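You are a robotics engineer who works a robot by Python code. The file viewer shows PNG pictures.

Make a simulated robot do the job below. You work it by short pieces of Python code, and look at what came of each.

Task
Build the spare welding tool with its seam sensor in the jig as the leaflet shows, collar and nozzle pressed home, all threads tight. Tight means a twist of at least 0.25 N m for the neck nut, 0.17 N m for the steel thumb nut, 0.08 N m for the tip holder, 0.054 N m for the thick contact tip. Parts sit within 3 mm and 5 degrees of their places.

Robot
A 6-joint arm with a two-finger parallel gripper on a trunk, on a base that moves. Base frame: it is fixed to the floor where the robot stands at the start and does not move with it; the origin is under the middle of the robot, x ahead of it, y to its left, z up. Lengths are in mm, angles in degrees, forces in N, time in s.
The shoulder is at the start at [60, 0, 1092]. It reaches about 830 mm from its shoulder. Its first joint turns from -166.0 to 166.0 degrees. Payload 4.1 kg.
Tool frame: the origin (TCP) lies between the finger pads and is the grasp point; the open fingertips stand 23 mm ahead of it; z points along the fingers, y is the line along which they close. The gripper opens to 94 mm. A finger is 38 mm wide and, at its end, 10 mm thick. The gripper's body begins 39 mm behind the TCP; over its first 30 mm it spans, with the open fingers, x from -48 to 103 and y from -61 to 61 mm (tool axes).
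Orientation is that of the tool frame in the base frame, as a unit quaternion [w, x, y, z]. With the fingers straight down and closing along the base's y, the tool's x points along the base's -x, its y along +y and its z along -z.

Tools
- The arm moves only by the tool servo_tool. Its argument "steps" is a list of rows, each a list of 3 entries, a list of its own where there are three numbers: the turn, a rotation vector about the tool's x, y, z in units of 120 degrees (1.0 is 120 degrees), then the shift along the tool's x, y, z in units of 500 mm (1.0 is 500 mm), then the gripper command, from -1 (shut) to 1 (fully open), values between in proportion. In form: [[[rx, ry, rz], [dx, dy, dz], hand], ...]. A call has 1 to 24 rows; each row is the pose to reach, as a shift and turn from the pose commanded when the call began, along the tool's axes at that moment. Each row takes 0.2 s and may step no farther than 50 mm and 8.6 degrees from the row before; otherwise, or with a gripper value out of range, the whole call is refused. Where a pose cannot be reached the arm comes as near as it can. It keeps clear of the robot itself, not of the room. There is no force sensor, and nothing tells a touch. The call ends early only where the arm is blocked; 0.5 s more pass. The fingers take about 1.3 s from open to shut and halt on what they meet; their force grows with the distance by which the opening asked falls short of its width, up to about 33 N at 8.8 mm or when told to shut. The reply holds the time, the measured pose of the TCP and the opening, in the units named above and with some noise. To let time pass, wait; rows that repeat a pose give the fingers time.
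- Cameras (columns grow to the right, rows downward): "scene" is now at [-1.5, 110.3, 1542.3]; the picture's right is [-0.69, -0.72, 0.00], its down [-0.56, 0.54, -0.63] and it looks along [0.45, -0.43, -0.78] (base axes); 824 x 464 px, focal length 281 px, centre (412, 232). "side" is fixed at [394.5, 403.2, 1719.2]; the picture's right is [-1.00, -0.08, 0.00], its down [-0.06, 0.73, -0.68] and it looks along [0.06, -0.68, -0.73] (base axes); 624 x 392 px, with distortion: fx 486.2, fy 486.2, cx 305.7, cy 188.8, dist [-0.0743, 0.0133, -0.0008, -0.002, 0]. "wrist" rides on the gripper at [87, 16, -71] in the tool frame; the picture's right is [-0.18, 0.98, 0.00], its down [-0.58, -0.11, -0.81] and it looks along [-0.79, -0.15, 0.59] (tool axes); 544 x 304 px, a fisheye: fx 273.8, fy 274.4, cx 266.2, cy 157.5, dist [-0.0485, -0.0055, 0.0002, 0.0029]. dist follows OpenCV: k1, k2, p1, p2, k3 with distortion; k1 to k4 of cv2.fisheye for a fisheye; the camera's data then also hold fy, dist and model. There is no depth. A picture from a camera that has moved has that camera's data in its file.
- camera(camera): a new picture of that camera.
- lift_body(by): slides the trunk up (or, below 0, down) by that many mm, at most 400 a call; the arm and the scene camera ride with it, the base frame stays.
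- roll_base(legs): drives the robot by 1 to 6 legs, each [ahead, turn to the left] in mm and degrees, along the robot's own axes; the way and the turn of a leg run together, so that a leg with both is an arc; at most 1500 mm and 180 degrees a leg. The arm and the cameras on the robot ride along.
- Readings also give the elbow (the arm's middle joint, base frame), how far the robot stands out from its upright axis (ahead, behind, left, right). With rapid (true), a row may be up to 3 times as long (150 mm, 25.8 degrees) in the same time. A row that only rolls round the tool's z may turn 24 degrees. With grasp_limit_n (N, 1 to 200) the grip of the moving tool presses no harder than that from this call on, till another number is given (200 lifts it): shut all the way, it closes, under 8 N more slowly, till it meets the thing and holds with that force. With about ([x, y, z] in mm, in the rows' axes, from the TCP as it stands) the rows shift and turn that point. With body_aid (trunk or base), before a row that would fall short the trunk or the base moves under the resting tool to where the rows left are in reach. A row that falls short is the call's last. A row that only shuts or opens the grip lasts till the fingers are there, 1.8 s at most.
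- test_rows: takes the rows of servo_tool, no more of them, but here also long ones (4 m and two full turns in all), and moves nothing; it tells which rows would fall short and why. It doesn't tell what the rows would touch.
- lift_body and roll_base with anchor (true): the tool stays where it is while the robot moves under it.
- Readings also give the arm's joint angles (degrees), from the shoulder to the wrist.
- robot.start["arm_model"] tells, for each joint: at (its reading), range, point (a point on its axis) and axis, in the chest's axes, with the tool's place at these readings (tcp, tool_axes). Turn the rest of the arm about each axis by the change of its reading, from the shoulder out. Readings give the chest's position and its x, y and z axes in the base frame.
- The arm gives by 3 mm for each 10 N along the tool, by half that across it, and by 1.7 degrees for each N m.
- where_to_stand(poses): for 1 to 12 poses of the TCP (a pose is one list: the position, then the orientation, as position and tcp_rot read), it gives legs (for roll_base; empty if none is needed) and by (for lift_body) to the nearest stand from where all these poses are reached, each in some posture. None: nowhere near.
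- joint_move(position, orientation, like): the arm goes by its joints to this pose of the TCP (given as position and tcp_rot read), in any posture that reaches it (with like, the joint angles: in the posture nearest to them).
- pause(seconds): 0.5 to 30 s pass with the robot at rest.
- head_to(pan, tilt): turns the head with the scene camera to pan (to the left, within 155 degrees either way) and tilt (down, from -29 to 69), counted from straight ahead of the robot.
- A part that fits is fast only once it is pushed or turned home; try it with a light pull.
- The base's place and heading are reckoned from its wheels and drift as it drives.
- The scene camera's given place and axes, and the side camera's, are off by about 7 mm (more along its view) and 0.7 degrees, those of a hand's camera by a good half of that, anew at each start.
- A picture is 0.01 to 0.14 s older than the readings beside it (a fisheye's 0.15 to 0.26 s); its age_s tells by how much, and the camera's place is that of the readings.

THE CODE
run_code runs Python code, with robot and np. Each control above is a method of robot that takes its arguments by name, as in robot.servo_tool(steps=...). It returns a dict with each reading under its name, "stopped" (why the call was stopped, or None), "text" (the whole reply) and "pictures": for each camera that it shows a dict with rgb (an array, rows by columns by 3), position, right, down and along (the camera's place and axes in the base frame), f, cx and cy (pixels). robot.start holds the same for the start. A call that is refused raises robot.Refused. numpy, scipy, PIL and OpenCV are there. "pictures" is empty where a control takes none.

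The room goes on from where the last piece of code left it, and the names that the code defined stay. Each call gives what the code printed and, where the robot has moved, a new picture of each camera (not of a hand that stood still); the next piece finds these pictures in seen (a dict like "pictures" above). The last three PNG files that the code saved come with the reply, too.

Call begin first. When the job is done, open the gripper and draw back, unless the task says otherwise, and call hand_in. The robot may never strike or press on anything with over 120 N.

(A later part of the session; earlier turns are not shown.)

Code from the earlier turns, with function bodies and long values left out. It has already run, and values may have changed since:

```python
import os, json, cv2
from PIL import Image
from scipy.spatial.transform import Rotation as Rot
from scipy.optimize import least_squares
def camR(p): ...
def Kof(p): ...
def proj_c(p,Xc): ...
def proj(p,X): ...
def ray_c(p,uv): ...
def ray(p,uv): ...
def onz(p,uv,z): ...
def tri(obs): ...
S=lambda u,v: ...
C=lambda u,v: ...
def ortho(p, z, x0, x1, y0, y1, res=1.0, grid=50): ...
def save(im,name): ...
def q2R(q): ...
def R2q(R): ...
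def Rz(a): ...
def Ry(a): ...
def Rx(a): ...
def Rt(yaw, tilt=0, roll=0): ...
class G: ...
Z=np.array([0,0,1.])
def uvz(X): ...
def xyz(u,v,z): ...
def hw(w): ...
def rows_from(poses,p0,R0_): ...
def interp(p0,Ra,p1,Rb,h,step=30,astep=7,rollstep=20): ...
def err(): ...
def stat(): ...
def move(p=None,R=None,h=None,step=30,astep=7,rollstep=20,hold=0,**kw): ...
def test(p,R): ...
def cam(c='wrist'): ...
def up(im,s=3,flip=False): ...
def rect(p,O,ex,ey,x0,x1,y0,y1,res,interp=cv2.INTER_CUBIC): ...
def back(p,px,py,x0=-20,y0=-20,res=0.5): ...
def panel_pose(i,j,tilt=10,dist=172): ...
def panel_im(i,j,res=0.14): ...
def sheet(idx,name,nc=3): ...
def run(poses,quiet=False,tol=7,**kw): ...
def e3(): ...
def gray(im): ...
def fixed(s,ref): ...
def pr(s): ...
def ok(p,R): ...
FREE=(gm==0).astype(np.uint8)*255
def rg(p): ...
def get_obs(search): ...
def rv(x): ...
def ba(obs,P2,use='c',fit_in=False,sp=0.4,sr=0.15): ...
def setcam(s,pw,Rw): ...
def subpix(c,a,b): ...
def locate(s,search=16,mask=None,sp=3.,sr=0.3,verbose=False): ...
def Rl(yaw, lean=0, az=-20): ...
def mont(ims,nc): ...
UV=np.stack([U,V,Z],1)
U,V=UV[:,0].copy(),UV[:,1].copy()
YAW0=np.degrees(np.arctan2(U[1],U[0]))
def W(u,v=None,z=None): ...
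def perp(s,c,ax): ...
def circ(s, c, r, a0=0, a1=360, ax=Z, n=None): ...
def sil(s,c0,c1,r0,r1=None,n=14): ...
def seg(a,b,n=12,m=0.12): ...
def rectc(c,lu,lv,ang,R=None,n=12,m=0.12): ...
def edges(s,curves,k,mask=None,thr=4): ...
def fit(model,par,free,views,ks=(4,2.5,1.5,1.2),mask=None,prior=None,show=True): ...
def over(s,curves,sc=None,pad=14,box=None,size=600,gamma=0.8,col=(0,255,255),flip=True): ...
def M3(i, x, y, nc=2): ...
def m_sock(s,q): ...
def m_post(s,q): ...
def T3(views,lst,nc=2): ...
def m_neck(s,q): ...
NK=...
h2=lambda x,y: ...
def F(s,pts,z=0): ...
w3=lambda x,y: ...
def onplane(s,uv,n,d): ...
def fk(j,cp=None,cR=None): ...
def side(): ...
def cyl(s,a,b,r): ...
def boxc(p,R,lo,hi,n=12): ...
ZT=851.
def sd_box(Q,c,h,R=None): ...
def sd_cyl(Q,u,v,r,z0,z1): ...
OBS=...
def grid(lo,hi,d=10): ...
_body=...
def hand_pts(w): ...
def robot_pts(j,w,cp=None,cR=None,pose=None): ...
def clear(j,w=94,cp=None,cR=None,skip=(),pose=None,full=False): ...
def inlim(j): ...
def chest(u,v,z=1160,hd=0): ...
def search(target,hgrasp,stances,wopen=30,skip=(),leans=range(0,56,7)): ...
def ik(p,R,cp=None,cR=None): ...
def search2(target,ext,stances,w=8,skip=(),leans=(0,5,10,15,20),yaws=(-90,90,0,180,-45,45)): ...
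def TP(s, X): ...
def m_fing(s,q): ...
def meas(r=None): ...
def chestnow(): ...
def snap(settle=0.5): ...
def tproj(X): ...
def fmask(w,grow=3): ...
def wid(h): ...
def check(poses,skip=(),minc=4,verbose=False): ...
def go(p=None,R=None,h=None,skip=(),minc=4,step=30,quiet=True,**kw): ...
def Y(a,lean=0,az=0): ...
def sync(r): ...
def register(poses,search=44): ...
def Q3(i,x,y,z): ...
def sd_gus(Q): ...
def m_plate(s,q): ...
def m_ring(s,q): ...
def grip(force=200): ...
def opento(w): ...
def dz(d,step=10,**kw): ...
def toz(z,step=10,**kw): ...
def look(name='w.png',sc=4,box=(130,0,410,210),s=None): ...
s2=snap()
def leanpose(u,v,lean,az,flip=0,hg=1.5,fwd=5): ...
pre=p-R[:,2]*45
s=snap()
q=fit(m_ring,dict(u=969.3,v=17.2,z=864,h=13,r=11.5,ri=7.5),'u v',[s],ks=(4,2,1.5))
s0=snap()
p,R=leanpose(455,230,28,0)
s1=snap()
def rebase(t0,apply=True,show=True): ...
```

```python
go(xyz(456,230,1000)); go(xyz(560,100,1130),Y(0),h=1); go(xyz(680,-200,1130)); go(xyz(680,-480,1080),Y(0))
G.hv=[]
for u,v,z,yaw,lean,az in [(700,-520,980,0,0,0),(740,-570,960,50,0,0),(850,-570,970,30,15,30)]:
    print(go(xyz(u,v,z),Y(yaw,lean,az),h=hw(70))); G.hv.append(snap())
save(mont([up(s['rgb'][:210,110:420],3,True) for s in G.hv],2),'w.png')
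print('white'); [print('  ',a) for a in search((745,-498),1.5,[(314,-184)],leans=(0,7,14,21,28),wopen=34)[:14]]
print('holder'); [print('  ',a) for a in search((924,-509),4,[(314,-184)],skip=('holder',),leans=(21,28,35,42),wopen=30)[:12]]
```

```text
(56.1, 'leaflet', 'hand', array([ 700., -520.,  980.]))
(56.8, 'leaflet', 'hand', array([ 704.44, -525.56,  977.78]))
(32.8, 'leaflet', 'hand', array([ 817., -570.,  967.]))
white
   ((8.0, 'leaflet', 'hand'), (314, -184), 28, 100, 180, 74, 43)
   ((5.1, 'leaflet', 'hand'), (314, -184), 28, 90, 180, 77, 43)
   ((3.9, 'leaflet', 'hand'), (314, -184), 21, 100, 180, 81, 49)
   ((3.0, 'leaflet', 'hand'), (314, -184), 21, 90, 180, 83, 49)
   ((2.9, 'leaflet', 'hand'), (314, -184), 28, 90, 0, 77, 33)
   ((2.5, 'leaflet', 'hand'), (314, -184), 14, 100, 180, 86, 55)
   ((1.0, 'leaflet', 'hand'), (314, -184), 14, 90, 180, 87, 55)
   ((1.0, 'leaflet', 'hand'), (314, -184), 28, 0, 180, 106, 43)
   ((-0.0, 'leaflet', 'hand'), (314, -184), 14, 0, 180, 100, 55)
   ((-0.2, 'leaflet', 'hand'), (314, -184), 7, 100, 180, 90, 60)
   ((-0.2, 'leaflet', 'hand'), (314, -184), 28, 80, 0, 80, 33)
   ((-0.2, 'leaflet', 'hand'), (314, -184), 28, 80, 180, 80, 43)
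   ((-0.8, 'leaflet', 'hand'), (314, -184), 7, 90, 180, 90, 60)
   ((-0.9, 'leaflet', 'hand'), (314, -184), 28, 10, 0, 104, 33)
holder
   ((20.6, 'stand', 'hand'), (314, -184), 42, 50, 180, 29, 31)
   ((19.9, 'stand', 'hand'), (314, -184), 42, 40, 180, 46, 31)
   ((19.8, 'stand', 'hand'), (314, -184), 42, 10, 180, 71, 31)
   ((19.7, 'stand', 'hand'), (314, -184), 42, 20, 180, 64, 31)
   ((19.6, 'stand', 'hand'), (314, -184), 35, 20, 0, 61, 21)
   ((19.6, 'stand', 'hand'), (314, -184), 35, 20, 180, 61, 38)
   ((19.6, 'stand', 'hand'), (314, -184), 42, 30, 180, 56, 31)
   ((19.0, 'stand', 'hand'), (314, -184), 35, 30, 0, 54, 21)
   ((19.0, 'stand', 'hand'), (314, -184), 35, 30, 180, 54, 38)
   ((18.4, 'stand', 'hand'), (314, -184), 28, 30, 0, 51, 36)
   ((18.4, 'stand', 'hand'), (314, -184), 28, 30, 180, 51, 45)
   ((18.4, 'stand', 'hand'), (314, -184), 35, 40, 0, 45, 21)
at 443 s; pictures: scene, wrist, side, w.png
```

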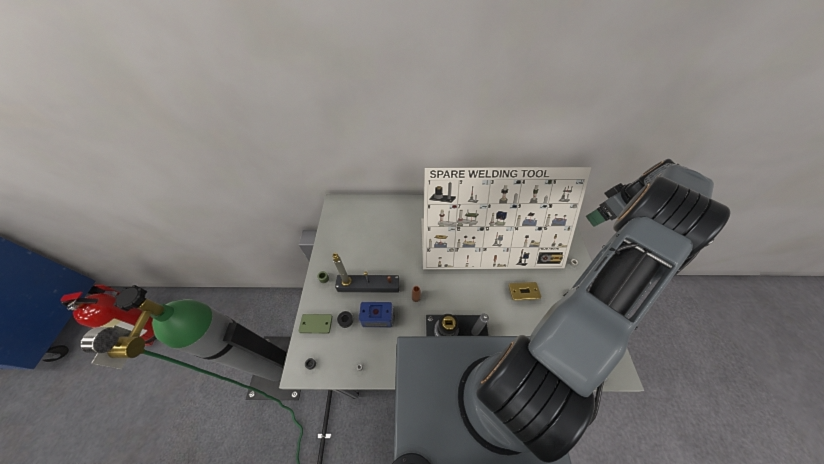

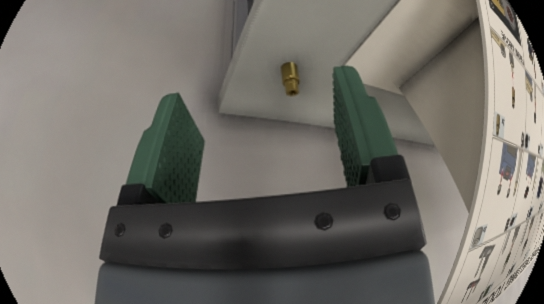

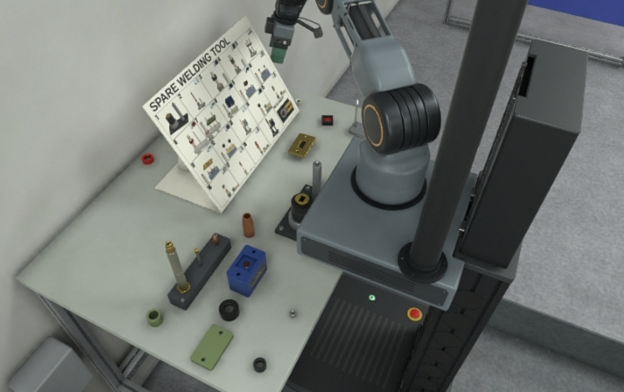

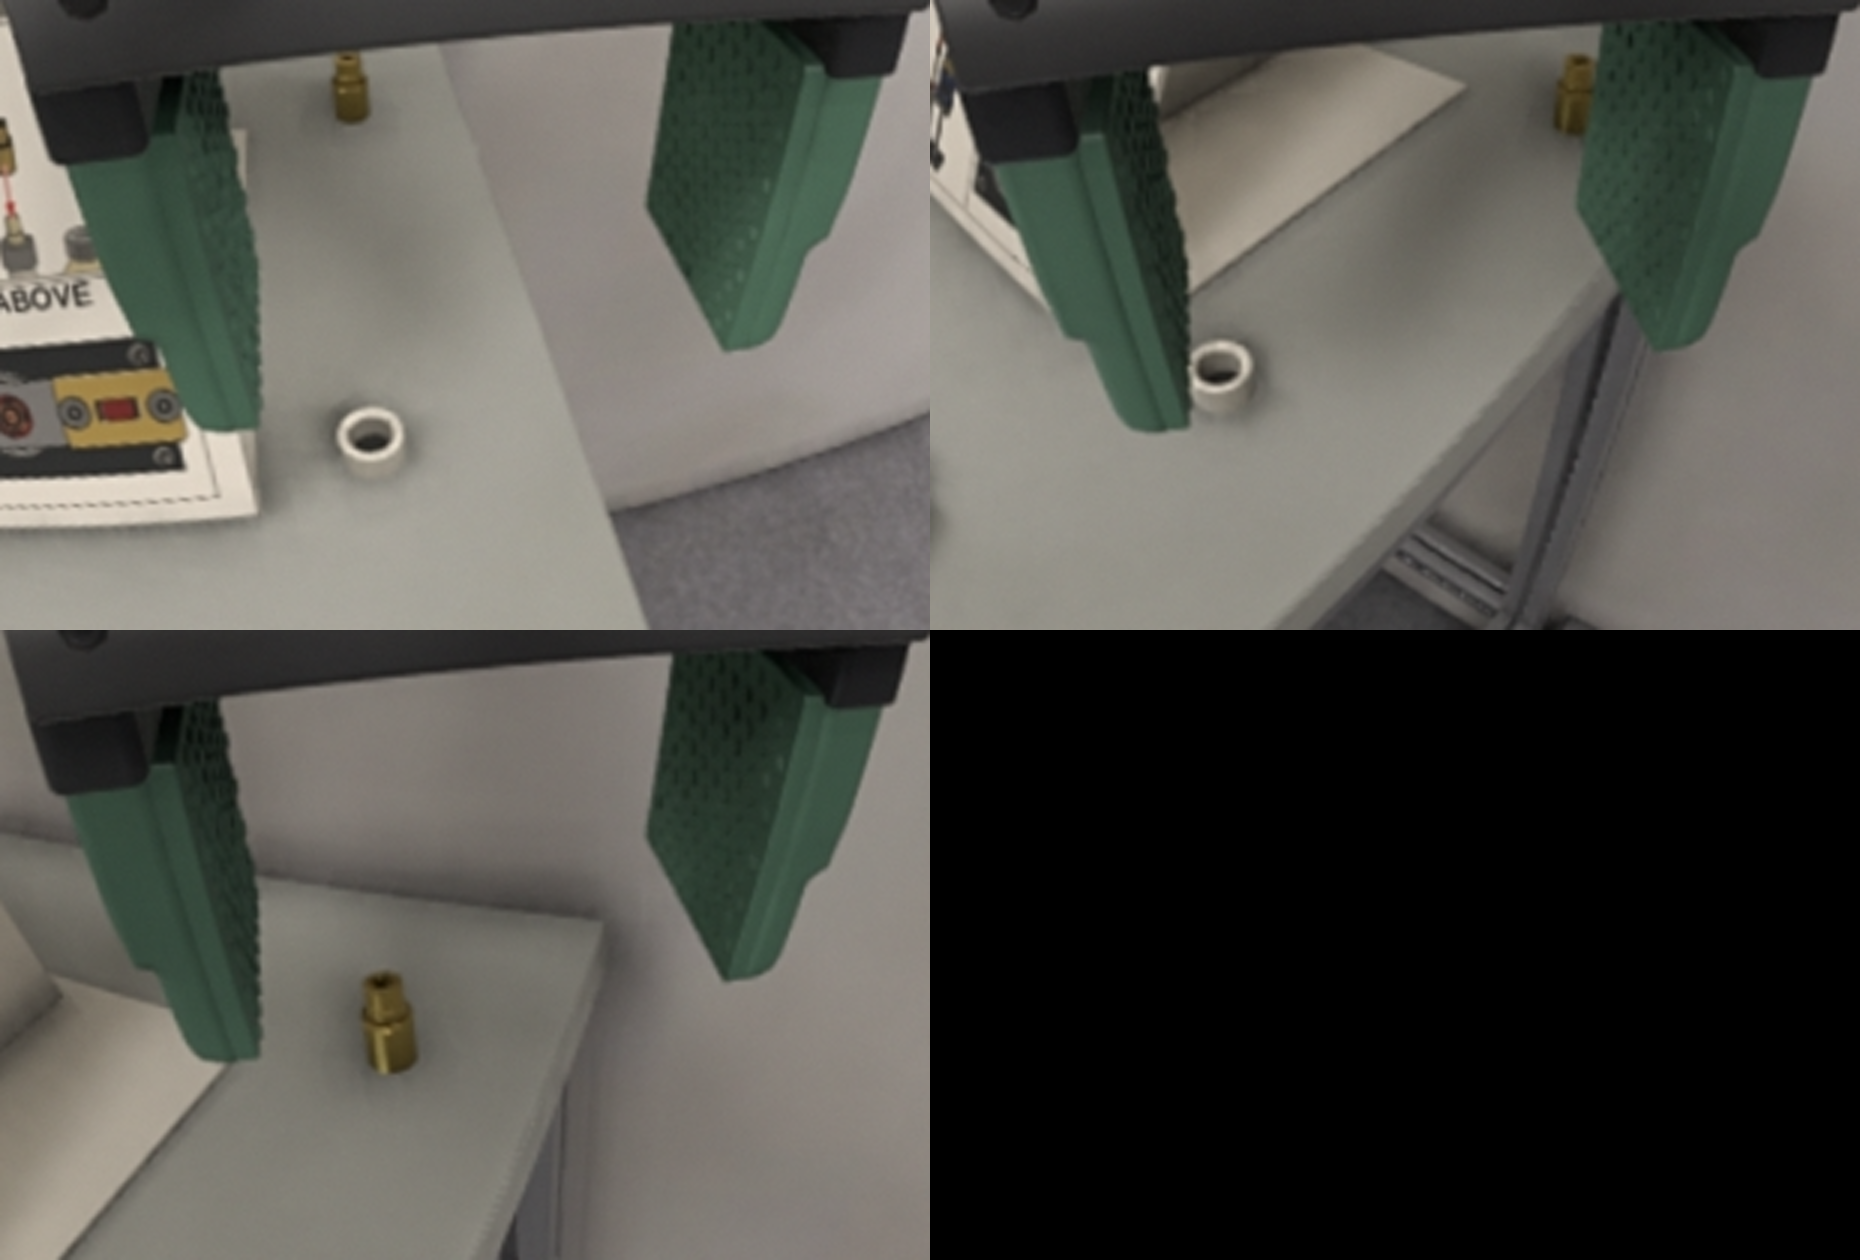

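```python
B=G.hv
def m_step(s,q):
    a=lambda z:W(q['u'],q['v'],z); z0=q['z0']; z1=z0+q['h1']; z2=z1+q['h2']
    return sil(s,a(z0+2),a(z1-2),q['r'],n=10)+sil(s,a(z1+4),a(z2-1.5),q['r2'],n=6)+[circ(s,a(z0),q['r'],-70,70),circ(s,a(z2),q['r2'],110,250),circ(s,a(z1),q['r'],-60,60)]
print(T3(B,[(0,348,60),(1,1580,62),(2,382,980)]))
HO=fit(m_step,dict(u=924,v=-508,z0=851,h1=20,h2=11,r=7.5,r2=5.5),'u v z0 h1 h2 r r2',B+G.bv[2:],mask=FREE)
print(T3(B,[(0,371,435),(1,1222,368)]))
def m_top(s,q):
    c=W(q['u'],q['v'],q['z']); return [circ(s,c,q['r']),circ(s,c,q['ri'])]
WR=fit(m_top,dict(u=746,v=-498,z=859,r=8.5,ri=6),'u v z r ri',B[:2],ks=(2.5,1.5,1.2))
p,R=leanpose(HO['u'],HO['v'],28,28,hg=4,fwd=7); pre=p-R[:,2]*40
print(go(pre+Z*10-V*15,R,h=hw(34))); print(go(pre,R))
s=snap(); HO=fit(m_step,HO,'u v z0 h1 h2 r r2',B+[s],ks=(3,2,1.5))
save(mont([over(a,m_step(a,HO),pad=15,size=600) for a in (B[2],s)]+[over(B[0],m_top(B[0],WR),pad=15,size=600)],3),'w.png')
p,R=leanpose(HO['u'],HO['v'],28,28,hg=4,fwd=7); print(check(interp(G.p,G.R,p,R,G.h,5),skip=('table','holder')))
```

```text
(array([ 926.72, -509.38,  877.9 ]), array([0.77, 0.33, 0.72]))
u=924.86(0.12) v=-510.35(0.08) z0=849.86(0.18) h1=21.84(0.17) h2=7.11(0.21) r=7.82(0.10) r2=5.59(0.13) | n 325/405 med 0.29 px
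(array([ 747.84, -499.81,  857.91]), array([0.17, 0.17]))
u=747.00(0.09) v=-499.76(0.06) z=859.15(0.13) r=6.24(0.05) ri=6.23(0.05) | n 160/180 med 0.13 px
(34.3, 'holder', 'hand', array([ 907.38, -534.65,  930.05]))
(21.3, 'holder', 'hand', array([ 907.38, -519.65,  920.05]))
u=926.41(0.28) v=-509.36(0.11) z0=848.49(0.23) h1=20.65(0.15) h2=9.14(0.16) r=7.96(0.06) r2=5.70(0.07) | n 246/324 med 0.36 px
(19.5, 'stand', 'hand', array([ 925.5 , -509.84,  884.73]))
at 445 s; pictures: scene, wrist, side, w.png
```

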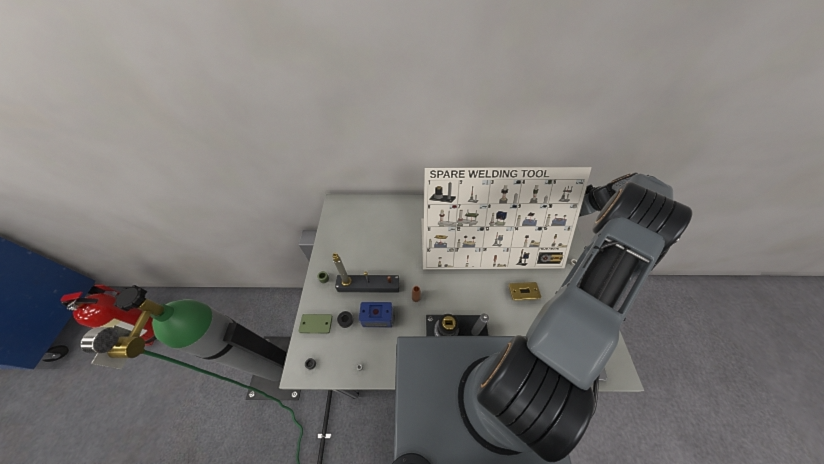

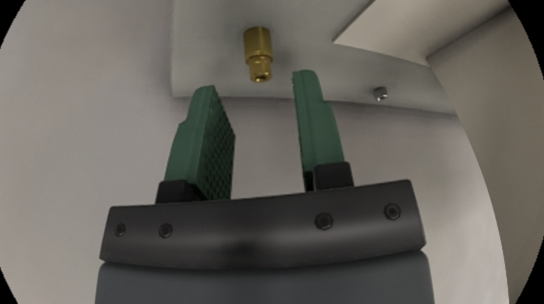

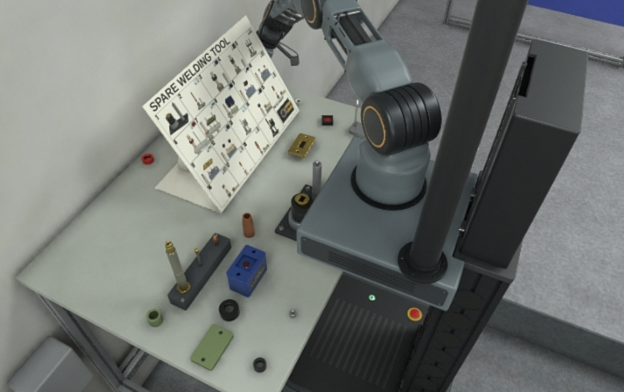

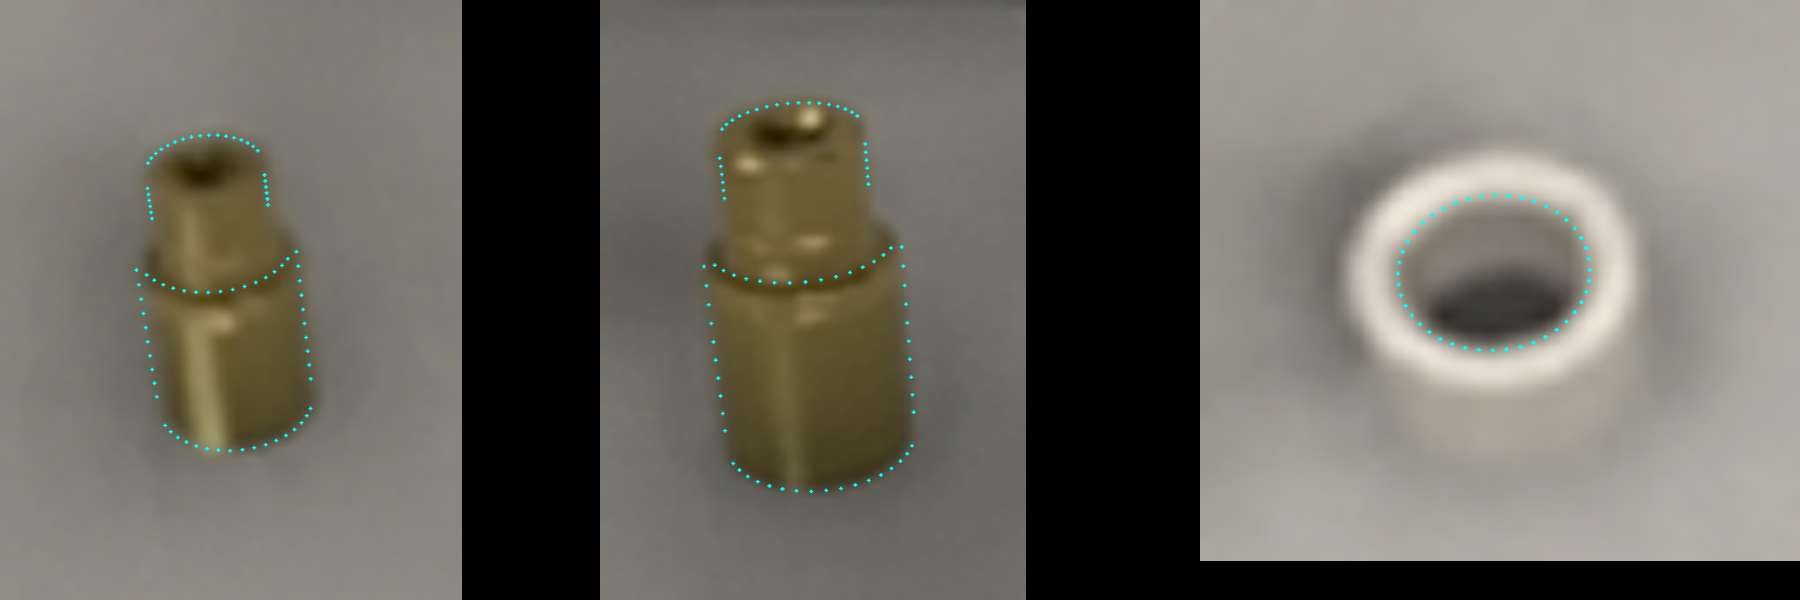

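```python
move(p,R,step=8,quiet=True); s0=snap(); grip(); dz(20); s1=snap(); del OBS['holder']
go(G.p+Z*60-U*30-V*25); go(xyz(720,-540,1060),Y(0,28,0)); go(xyz(680,-400,1130)); go(xyz(680,-100,1130)); go(xyz(560,130,1100))
p,R=leanpose(455,170,28,0,hg=4,fwd=7); go(p+Z*100,R); print(go(p+Z*14)); s2=snap()
save(mont([over(a,[],box=(190,0,350,170),sc=4) for a in(s0,s1,s2)],3),'w.png')
```

```text
grip width 14.9 err [ 0.3  -0.14 -1.52]
Traceback (most recent call last):
  File "code58", line 3, in <module>
    go(G.p+Z*60-U*30-V*25); go(xyz(720,-540,1060),Y(0,28,0)); go(xyz(680,-400,1130)); go(xyz(680,-100,1130)); go(xyz(560,130,1100))
                                                                                      ~~^^^^^^^^^^^^^^^^^^^^
  File "code40", line 38, in go
    if c[0]<minc: raise RuntimeError('path check: %s'%(c,))
                  ^^^^^^^^^^^^^^^^^^^^^^^^^^^^^^^^^^^^^^^^^
RuntimeError: path check: (-99, 'limit', array([ 680., -220., 1130.]), array([ 11.03, -18.17,   0.  , 146.36,  11.31,  24.58, -19.17]))
at 455 s; pictures: scene, wrist, side
```

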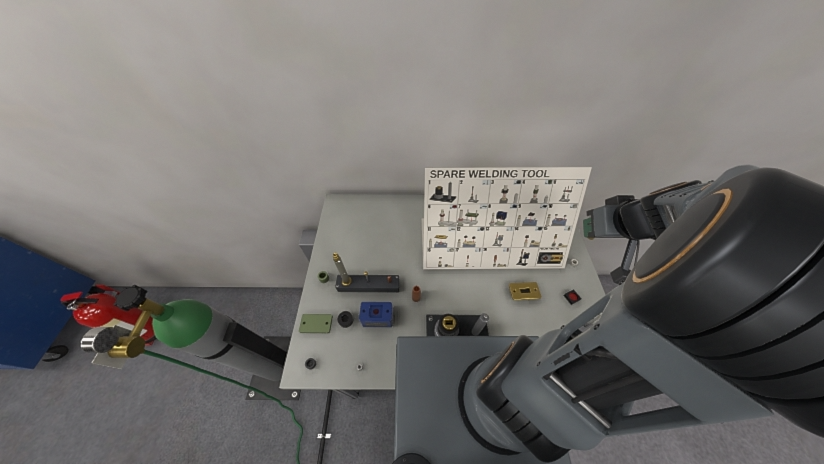

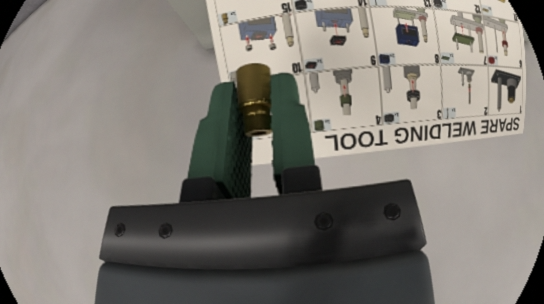

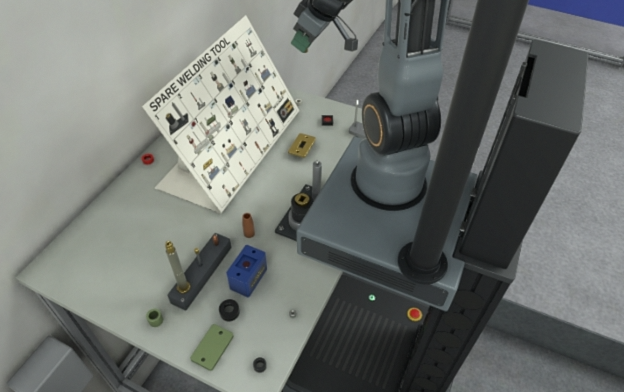

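```python
go(xyz(700,-380,1130),Y(0)); go(xyz(700,-60,1130)); go(xyz(560,150,1100))
p,R=leanpose(455,170,28,0,hg=4,fwd=7); go(p+Z*100,R); print(go(p+Z*14)); s2=snap()
save(mont([over(a,[],box=(190,0,350,170),sc=4) for a in(s0,s1,s2)],3),'w.png')
```

```text
(18.5, 'table', 'hand', array([453.98, 170.  , 898.73]))
at 464 s; pictures: scene, wrist, side, w.png
```

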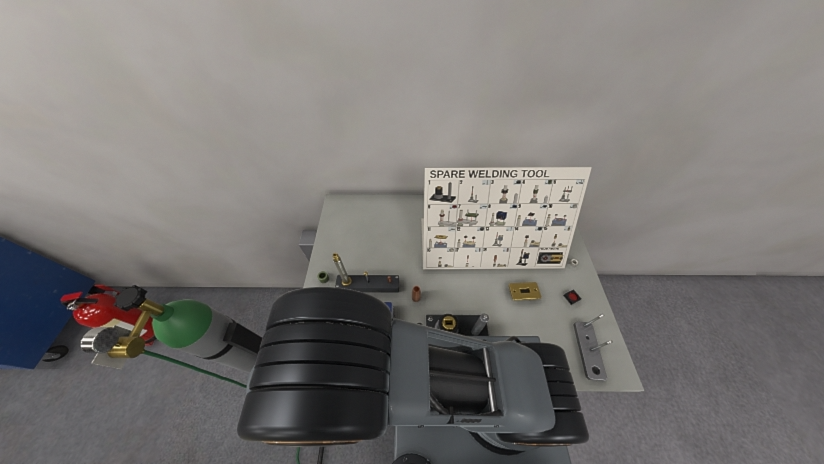

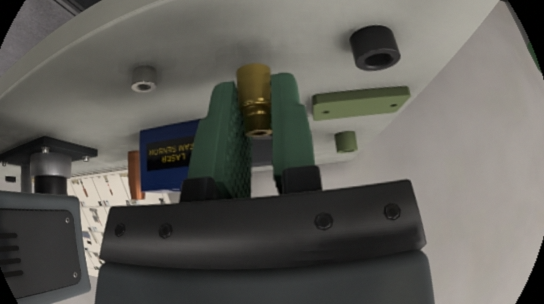

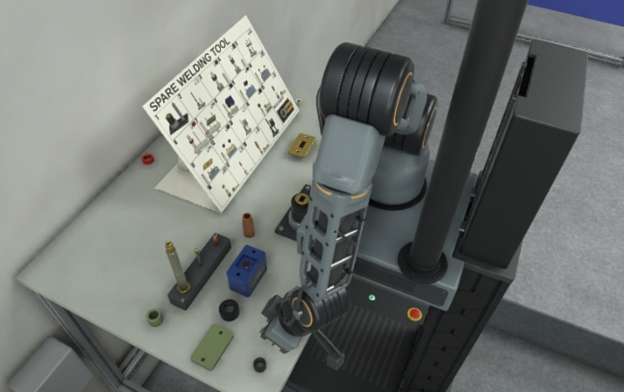

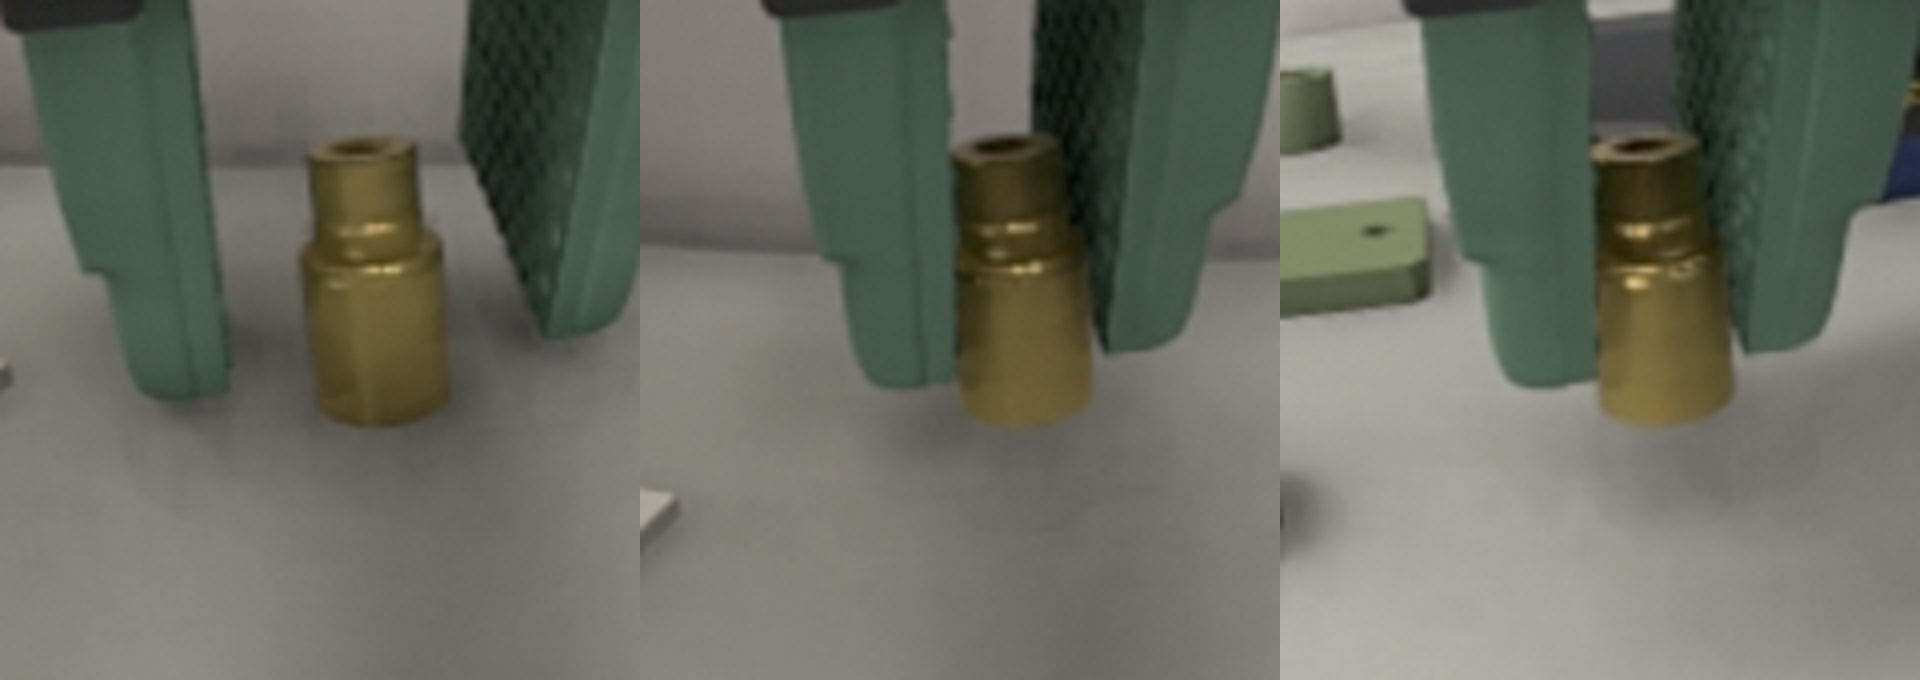

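```python
move(p-Z*0.8,step=3,quiet=True); print(uvz(err()[0])); opento(34); dz(45); s=snap(); save(over(s,[],box=(170,0,370,170),sc=4),'w.png')
OBS['holder']=lambda Q:sd_cyl(Q,455,170,8,851,881)
cp,cR=chestnow(); out=[]
for lean in (0,7,14,21,28,35):
    for az in range(-40,181,10):
        for flip in(0,180):
            for fwd in(5,9):
                p,R=leanpose(747,-499.8,lean,az,flip,hg=1.2,fwd=fwd if lean>7 else fwd-2); j=ik(p,R,cp,cR)
                if inlim(j) and (p+_body@R.T)[:,2].min()>ZT+15: out.append((clear(j,28,cp,cR,('table',)),lean,az,flip,fwd,j.round().tolist()))
out.sort(key=lambda a:-a[0][0]); [print(a) for a in out[:25]]
```

```text
[-0.85 -0.48  0.98]
((15.4, 'leaflet', 'hand'), 35, 100, 0, 9, [49.0, 70.0, 0.0, 63.0, 18.0, 78.0, -156.0])
((15.4, 'leaflet', 'hand'), 35, 100, 180, 9, [49.0, 70.0, 0.0, 63.0, 18.0, 78.0, 24.0])
((12.8, 'leaflet', 'hand'), 28, 100, 180, 9, [47.0, 65.0, 0.0, 71.0, 16.0, 69.0, 24.0])
((12.4, 'leaflet', 'hand'), 35, 100, 0, 5, [48.0, 70.0, 0.0, 64.0, 19.0, 78.0, -156.0])
((12.4, 'leaflet', 'hand'), 35, 100, 180, 5, [48.0, 70.0, 0.0, 64.0, 19.0, 78.0, 24.0])
((12.0, 'leaflet', 'hand'), 35, 90, 0, 9, [50.0, 68.0, 0.0, 67.0, 23.0, 74.0, -151.0])
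((12.0, 'leaflet', 'hand'), 35, 90, 180, 9, [50.0, 68.0, 0.0, 67.0, 23.0, 74.0, 29.0])
((11.7, 'leaflet', 'hand'), 35, 110, 180, 9, [47.0, 72.0, 0.0, 59.0, 14.0, 82.0, 18.0])
((11.2, 'leaflet', 'hand'), 28, 110, 180, 9, [46.0, 67.0, 0.0, 68.0, 12.0, 72.0, 19.0])
((10.9, 'leaflet', 'hand'), 35, 110, 0, 9, [47.0, 72.0, 0.0, 59.0, 14.0, 82.0, -162.0])
((10.4, 'leaflet', 'hand'), 21, 100, 180, 9, [46.0, 61.0, 0.0, 78.0, 14.0, 59.0, 26.0])
((9.5, 'leaflet', 'hand'), 28, 100, 180, 5, [47.0, 65.0, 0.0, 72.0, 16.0, 68.0, 24.0])
((9.5, 'leaflet', 'hand'), 35, 80, 180, 9, [51.0, 66.0, 0.0, 72.0, 28.0, 69.0, 33.0])
((9.4, 'leaflet', 'hand'), 35, 80, 0, 9, [51.0, 66.0, 0.0, 72.0, 28.0, 69.0, -147.0])
((9.3, 'leaflet', 'hand'), 28, 90, 0, 9, [49.0, 64.0, 0.0, 74.0, 20.0, 65.0, -150.0])
((9.3, 'leaflet', 'hand'), 28, 90, 180, 9, [49.0, 64.0, 0.0, 74.0, 20.0, 65.0, 30.0])
((9.1, 'leaflet', 'hand'), 21, 110, 180, 9, [45.0, 62.0, 0.0, 76.0, 10.0, 61.0, 20.0])
((8.9, 'leaflet', 'hand'), 35, 120, 180, 9, [45.0, 73.0, 0.0, 56.0, 9.0, 85.0, 12.0])
((8.4, 'leaflet', 'hand'), 35, 110, 180, 5, [47.0, 71.0, 0.0, 61.0, 14.0, 81.0, 18.0])
((8.2, 'leaflet', 'hand'), 28, 110, 180, 5, [46.0, 66.0, 0.0, 69.0, 12.0, 71.0, 18.0])
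((8.2, 'leaflet', 'hand'), 35, 90, 0, 5, [50.0, 68.0, 0.0, 68.0, 23.0, 73.0, -151.0])
((8.2, 'leaflet', 'hand'), 35, 90, 180, 5, [50.0, 68.0, 0.0, 68.0, 23.0, 73.0, 29.0])
((7.7, 'leaflet', 'hand'), 28, 120, 180, 9, [45.0, 68.0, 0.0, 66.0, 8.0, 74.0, 12.0])
((7.5, 'leaflet', 'hand'), 28, 100, 0, 9, [47.0, 65.0, 0.0, 71.0, 16.0, 69.0, -156.0])
((7.4, 'leaflet', 'hand'), 35, 110, 0, 5, [47.0, 71.0, 0.0, 61.0, 14.0, 81.0, -162.0])
at 468 s; pictures: scene, wrist, side, w.png
```

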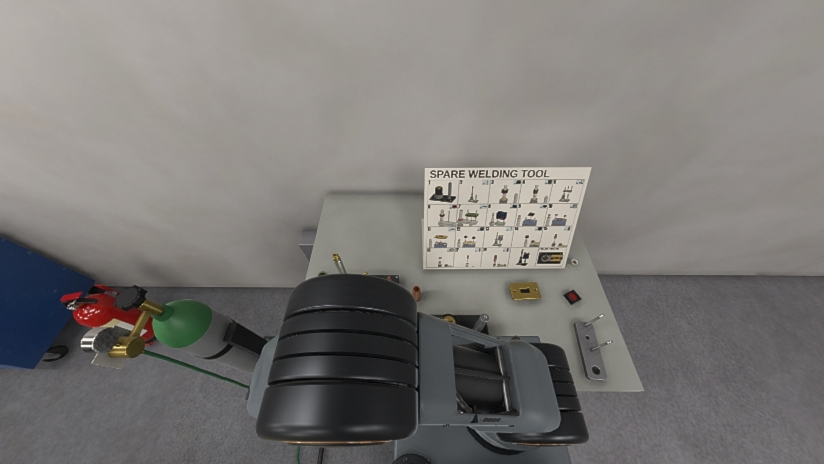

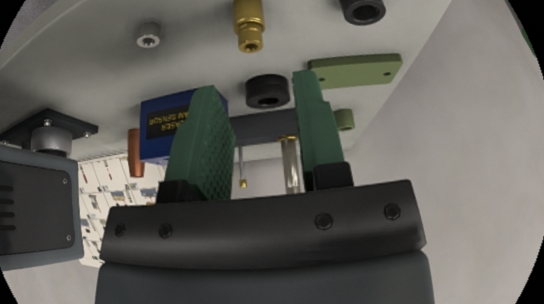

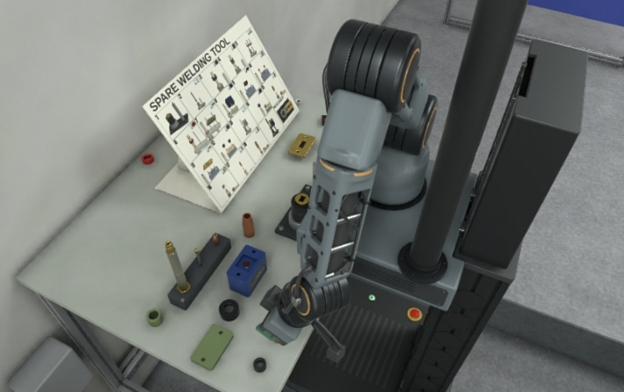

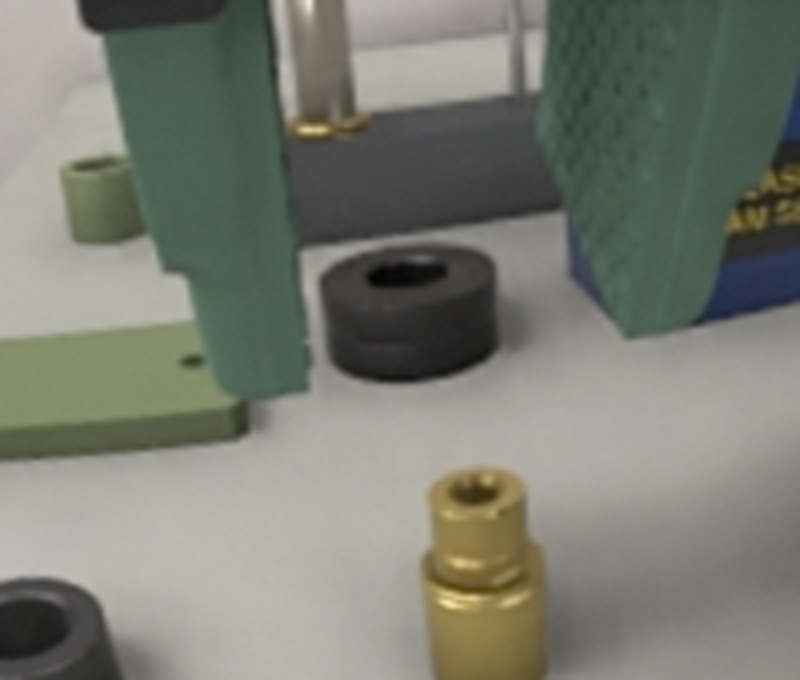

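```python
go(xyz(454,170,1000)); go(xyz(560,130,1110),Y(0),h=hw(30)); go(xyz(700,-60,1130)); go(xyz(690,-380,1130),Y(-40)); go(xyz(700,-560,1050),Y(-80))
p,R=leanpose(747,-499.8,32,100,180,hg=1.2,fwd=4.5); pre=p-R[:,2]*35
print(go(pre-V*30+Z*25,R)); print(go(pre))
s=snap(); q=fit(m_top,dict(WR,r=8.5,ri=6.2),'u v',[s],ks=(3,2,1.2)); save(over(s,m_top(s,q),pad=40,size=700),'w.png')
p,R=leanpose(q['u'],q['v'],32,100,180,hg=1.2,fwd=4.5); print(check(interp(G.p,G.R,p,R,G.h,5),skip=('table',)))
```

```text
(51.3, 'leaflet', 'hand', array([ 750.32, -548.63,  936.96]))
(22.5, 'leaflet', 'hand', array([ 750.32, -518.63,  911.96]))
u=745.59(0.06) v=-499.69(0.07) | n 71/90 med 0.64 px
(12.0, 'leaflet', 'hand', array([ 746.27, -502.55,  885.98]))
at 480 s; pictures: scene, wrist, side, w.png
```

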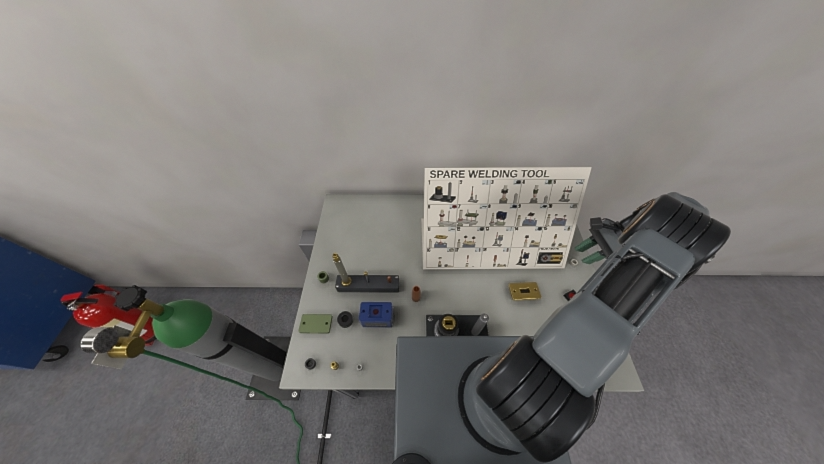

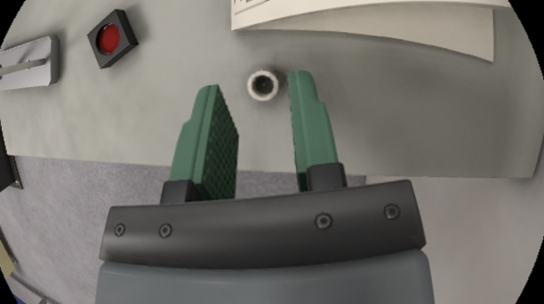

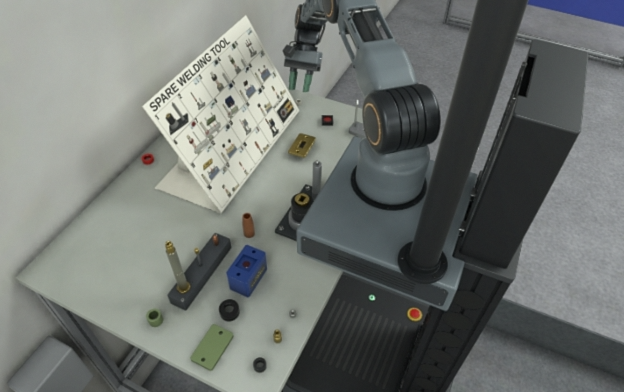

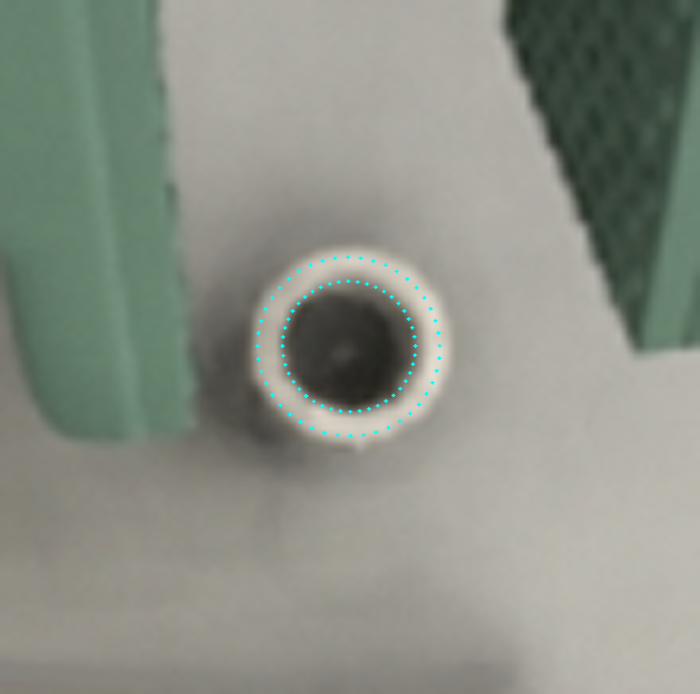

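```python
move(p,R,step=6,quiet=True); s0=snap(); grip(15); move(G.p+Z*20-V*12,step=6,quiet=True); s1=snap()
save(mont([over(a,[],box=(190,40,350,200),sc=5) for a in(s0,s1)],2),'w.png')
```

```text
grip width 17.2 err [-0.53  0.35 -1.17]
at 486 s; pictures: scene, wrist, side, w.png
```

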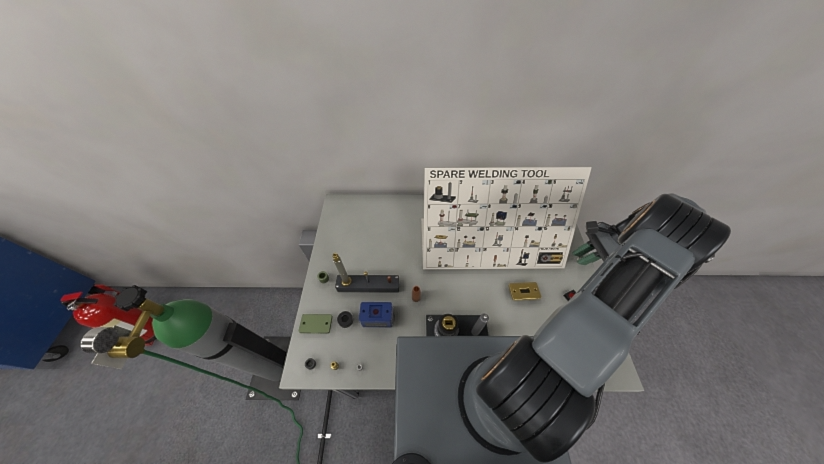

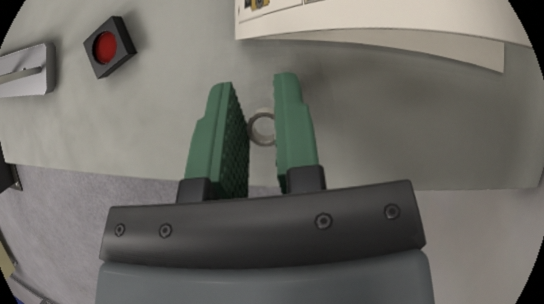

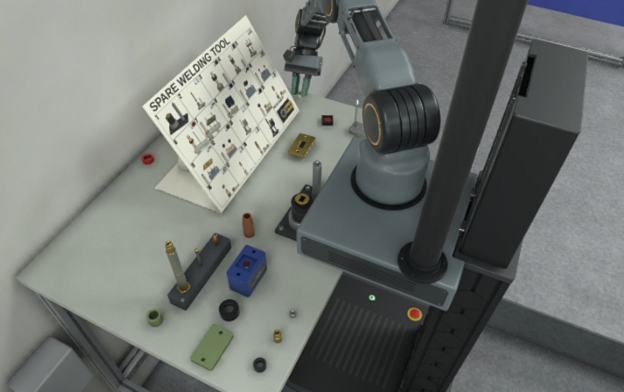

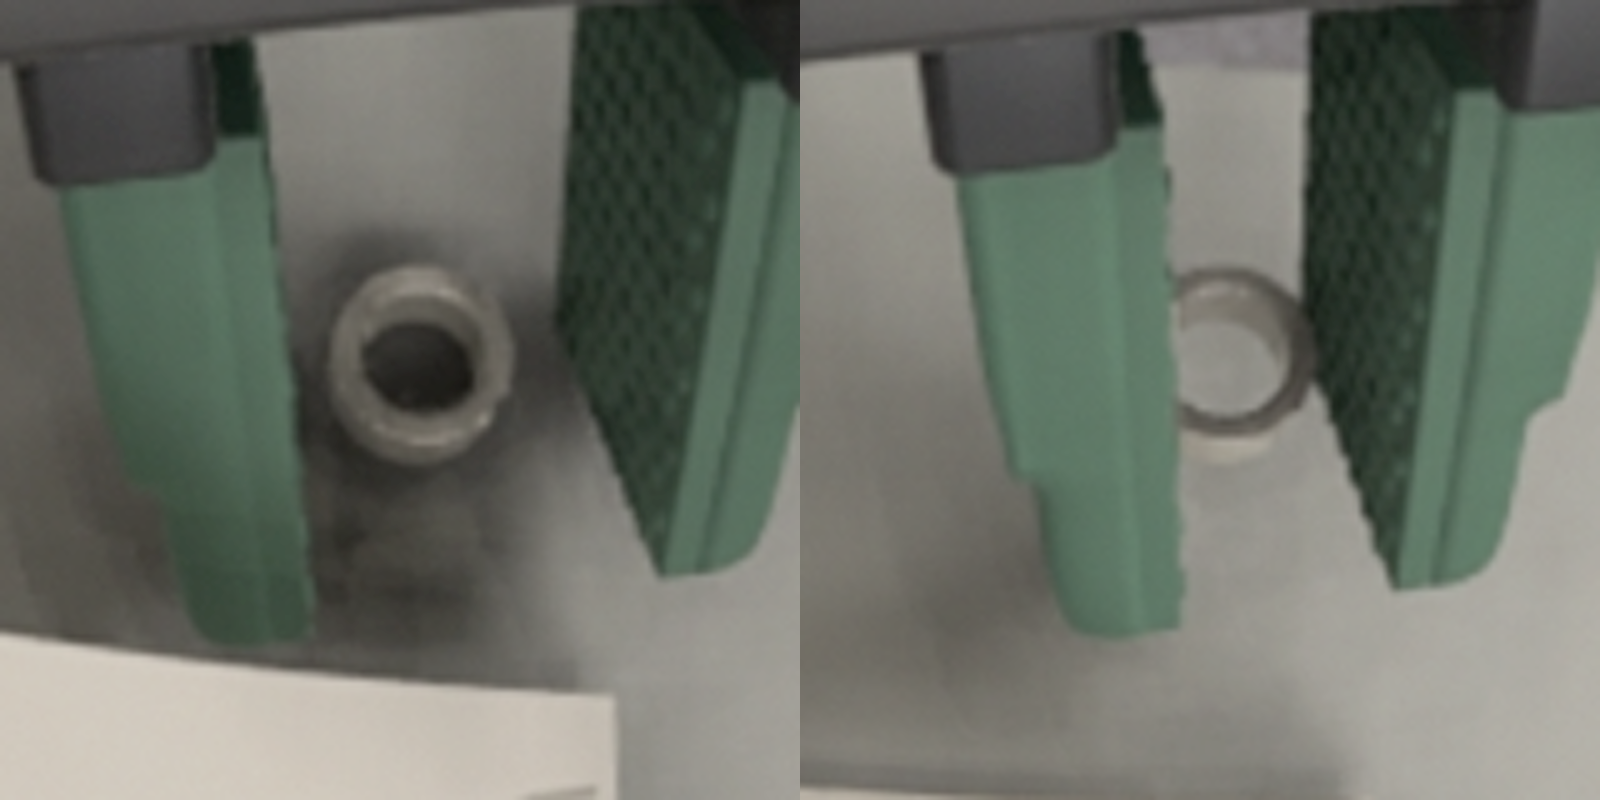

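```python
OBS['yellow']=lambda Q:sd_box(Q,np.array([648,-330,860]),np.array([30,44,10])); OBS['filter']=lambda Q:sd_cyl(Q,633,-457,22,851,863)
go(xyz(690,-540,980)); p,R=leanpose(645,-232,32,90,180,hg=1.2,fwd=4.5); go(xyz(660,-400,1000),R); go(p+Z*90); print(go(p+Z*12)); move(p-Z*0.5,step=4,quiet=True); opento(30); dz(35); s0=snap()
go(xyz(660,-240,1060)); go(xyz(690,-100,1110),Y(-30)); go(xyz(663,168,1110),Y(0),h=hw(40))
G.nv=[]
for yaw,z in[(-70,1065),(50,1065),(0,1065)]:
    go(xyz(663,168,z),Y(yaw)); G.nv.append(snap())
NK=fit(m_neck,dict(NK,r3=5.5,z3=1028),'u v du dv z1',G.nv)
save(mont([over(s0,[],box=(190,0,350,160),sc=3.5)]+[over(s,m_neck(s,NK),size=650) for s in G.nv],4),'w.png')
```

```text
(13.7, 'table', 'hand', array([ 645.  , -232.58,  894.27]))
u=664.73(0.04) v=168.71(0.03) du=-0.16(0.09) dv=0.03(0.08) z1=1004.30(0.17) | n 273/396 med 0.24 px
at 508 s; pictures: scene, wrist, side
```

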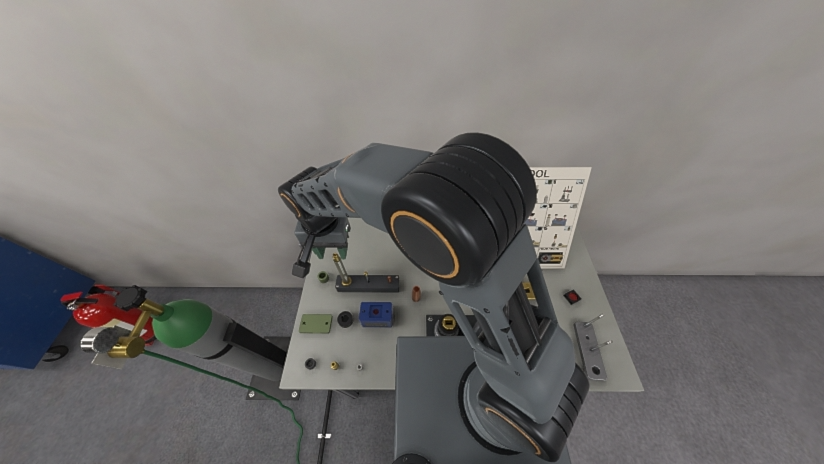

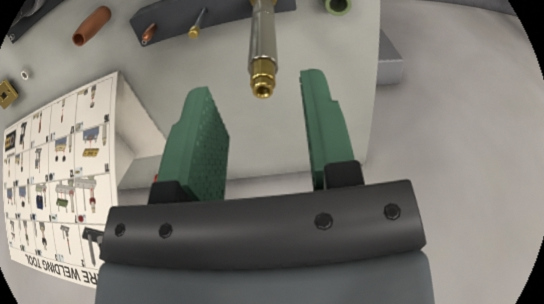

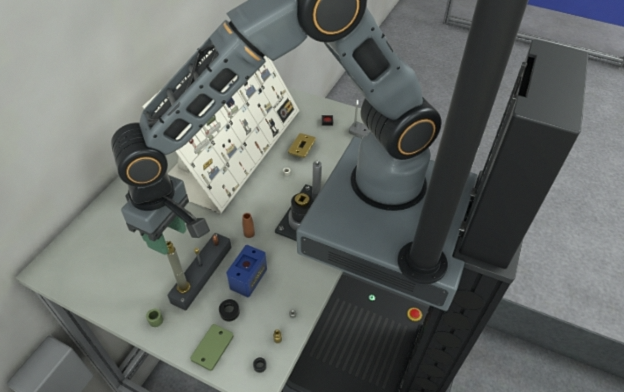

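```python
def save(im,name):
    f=min(1,1900/max(im.shape[:2]))
    if f<1: im=cv2.resize(im,None,fx=f,fy=f,interpolation=cv2.INTER_AREA)
    Image.fromarray(im).save(name)
RN=Rt(YAW0+0.7,-10); PN=xyz(NK['u'],NK['v'],999)
go(PN+Z*66,RN); move(PN,step=10,quiet=True); s0=snap(); grip(); s1=snap(); G.neckref=s1
dz(12,4); s2=snap(); print(uvz(err()[0])); dz(25,6); s3=snap(); print(uvz(err()[0]))
save(mont([over(a,[],box=(200,0,330,200),sc=3.6) for a in(s0,s1,s2,s3)],4),'w.png')
```

```text
grip width 17.9 err [0.   0.13 0.31]
[-0.29 -0.51  0.51]
[-0.02 -0.09 -0.29]
at 517 s; pictures: scene, wrist, side, w.png
```

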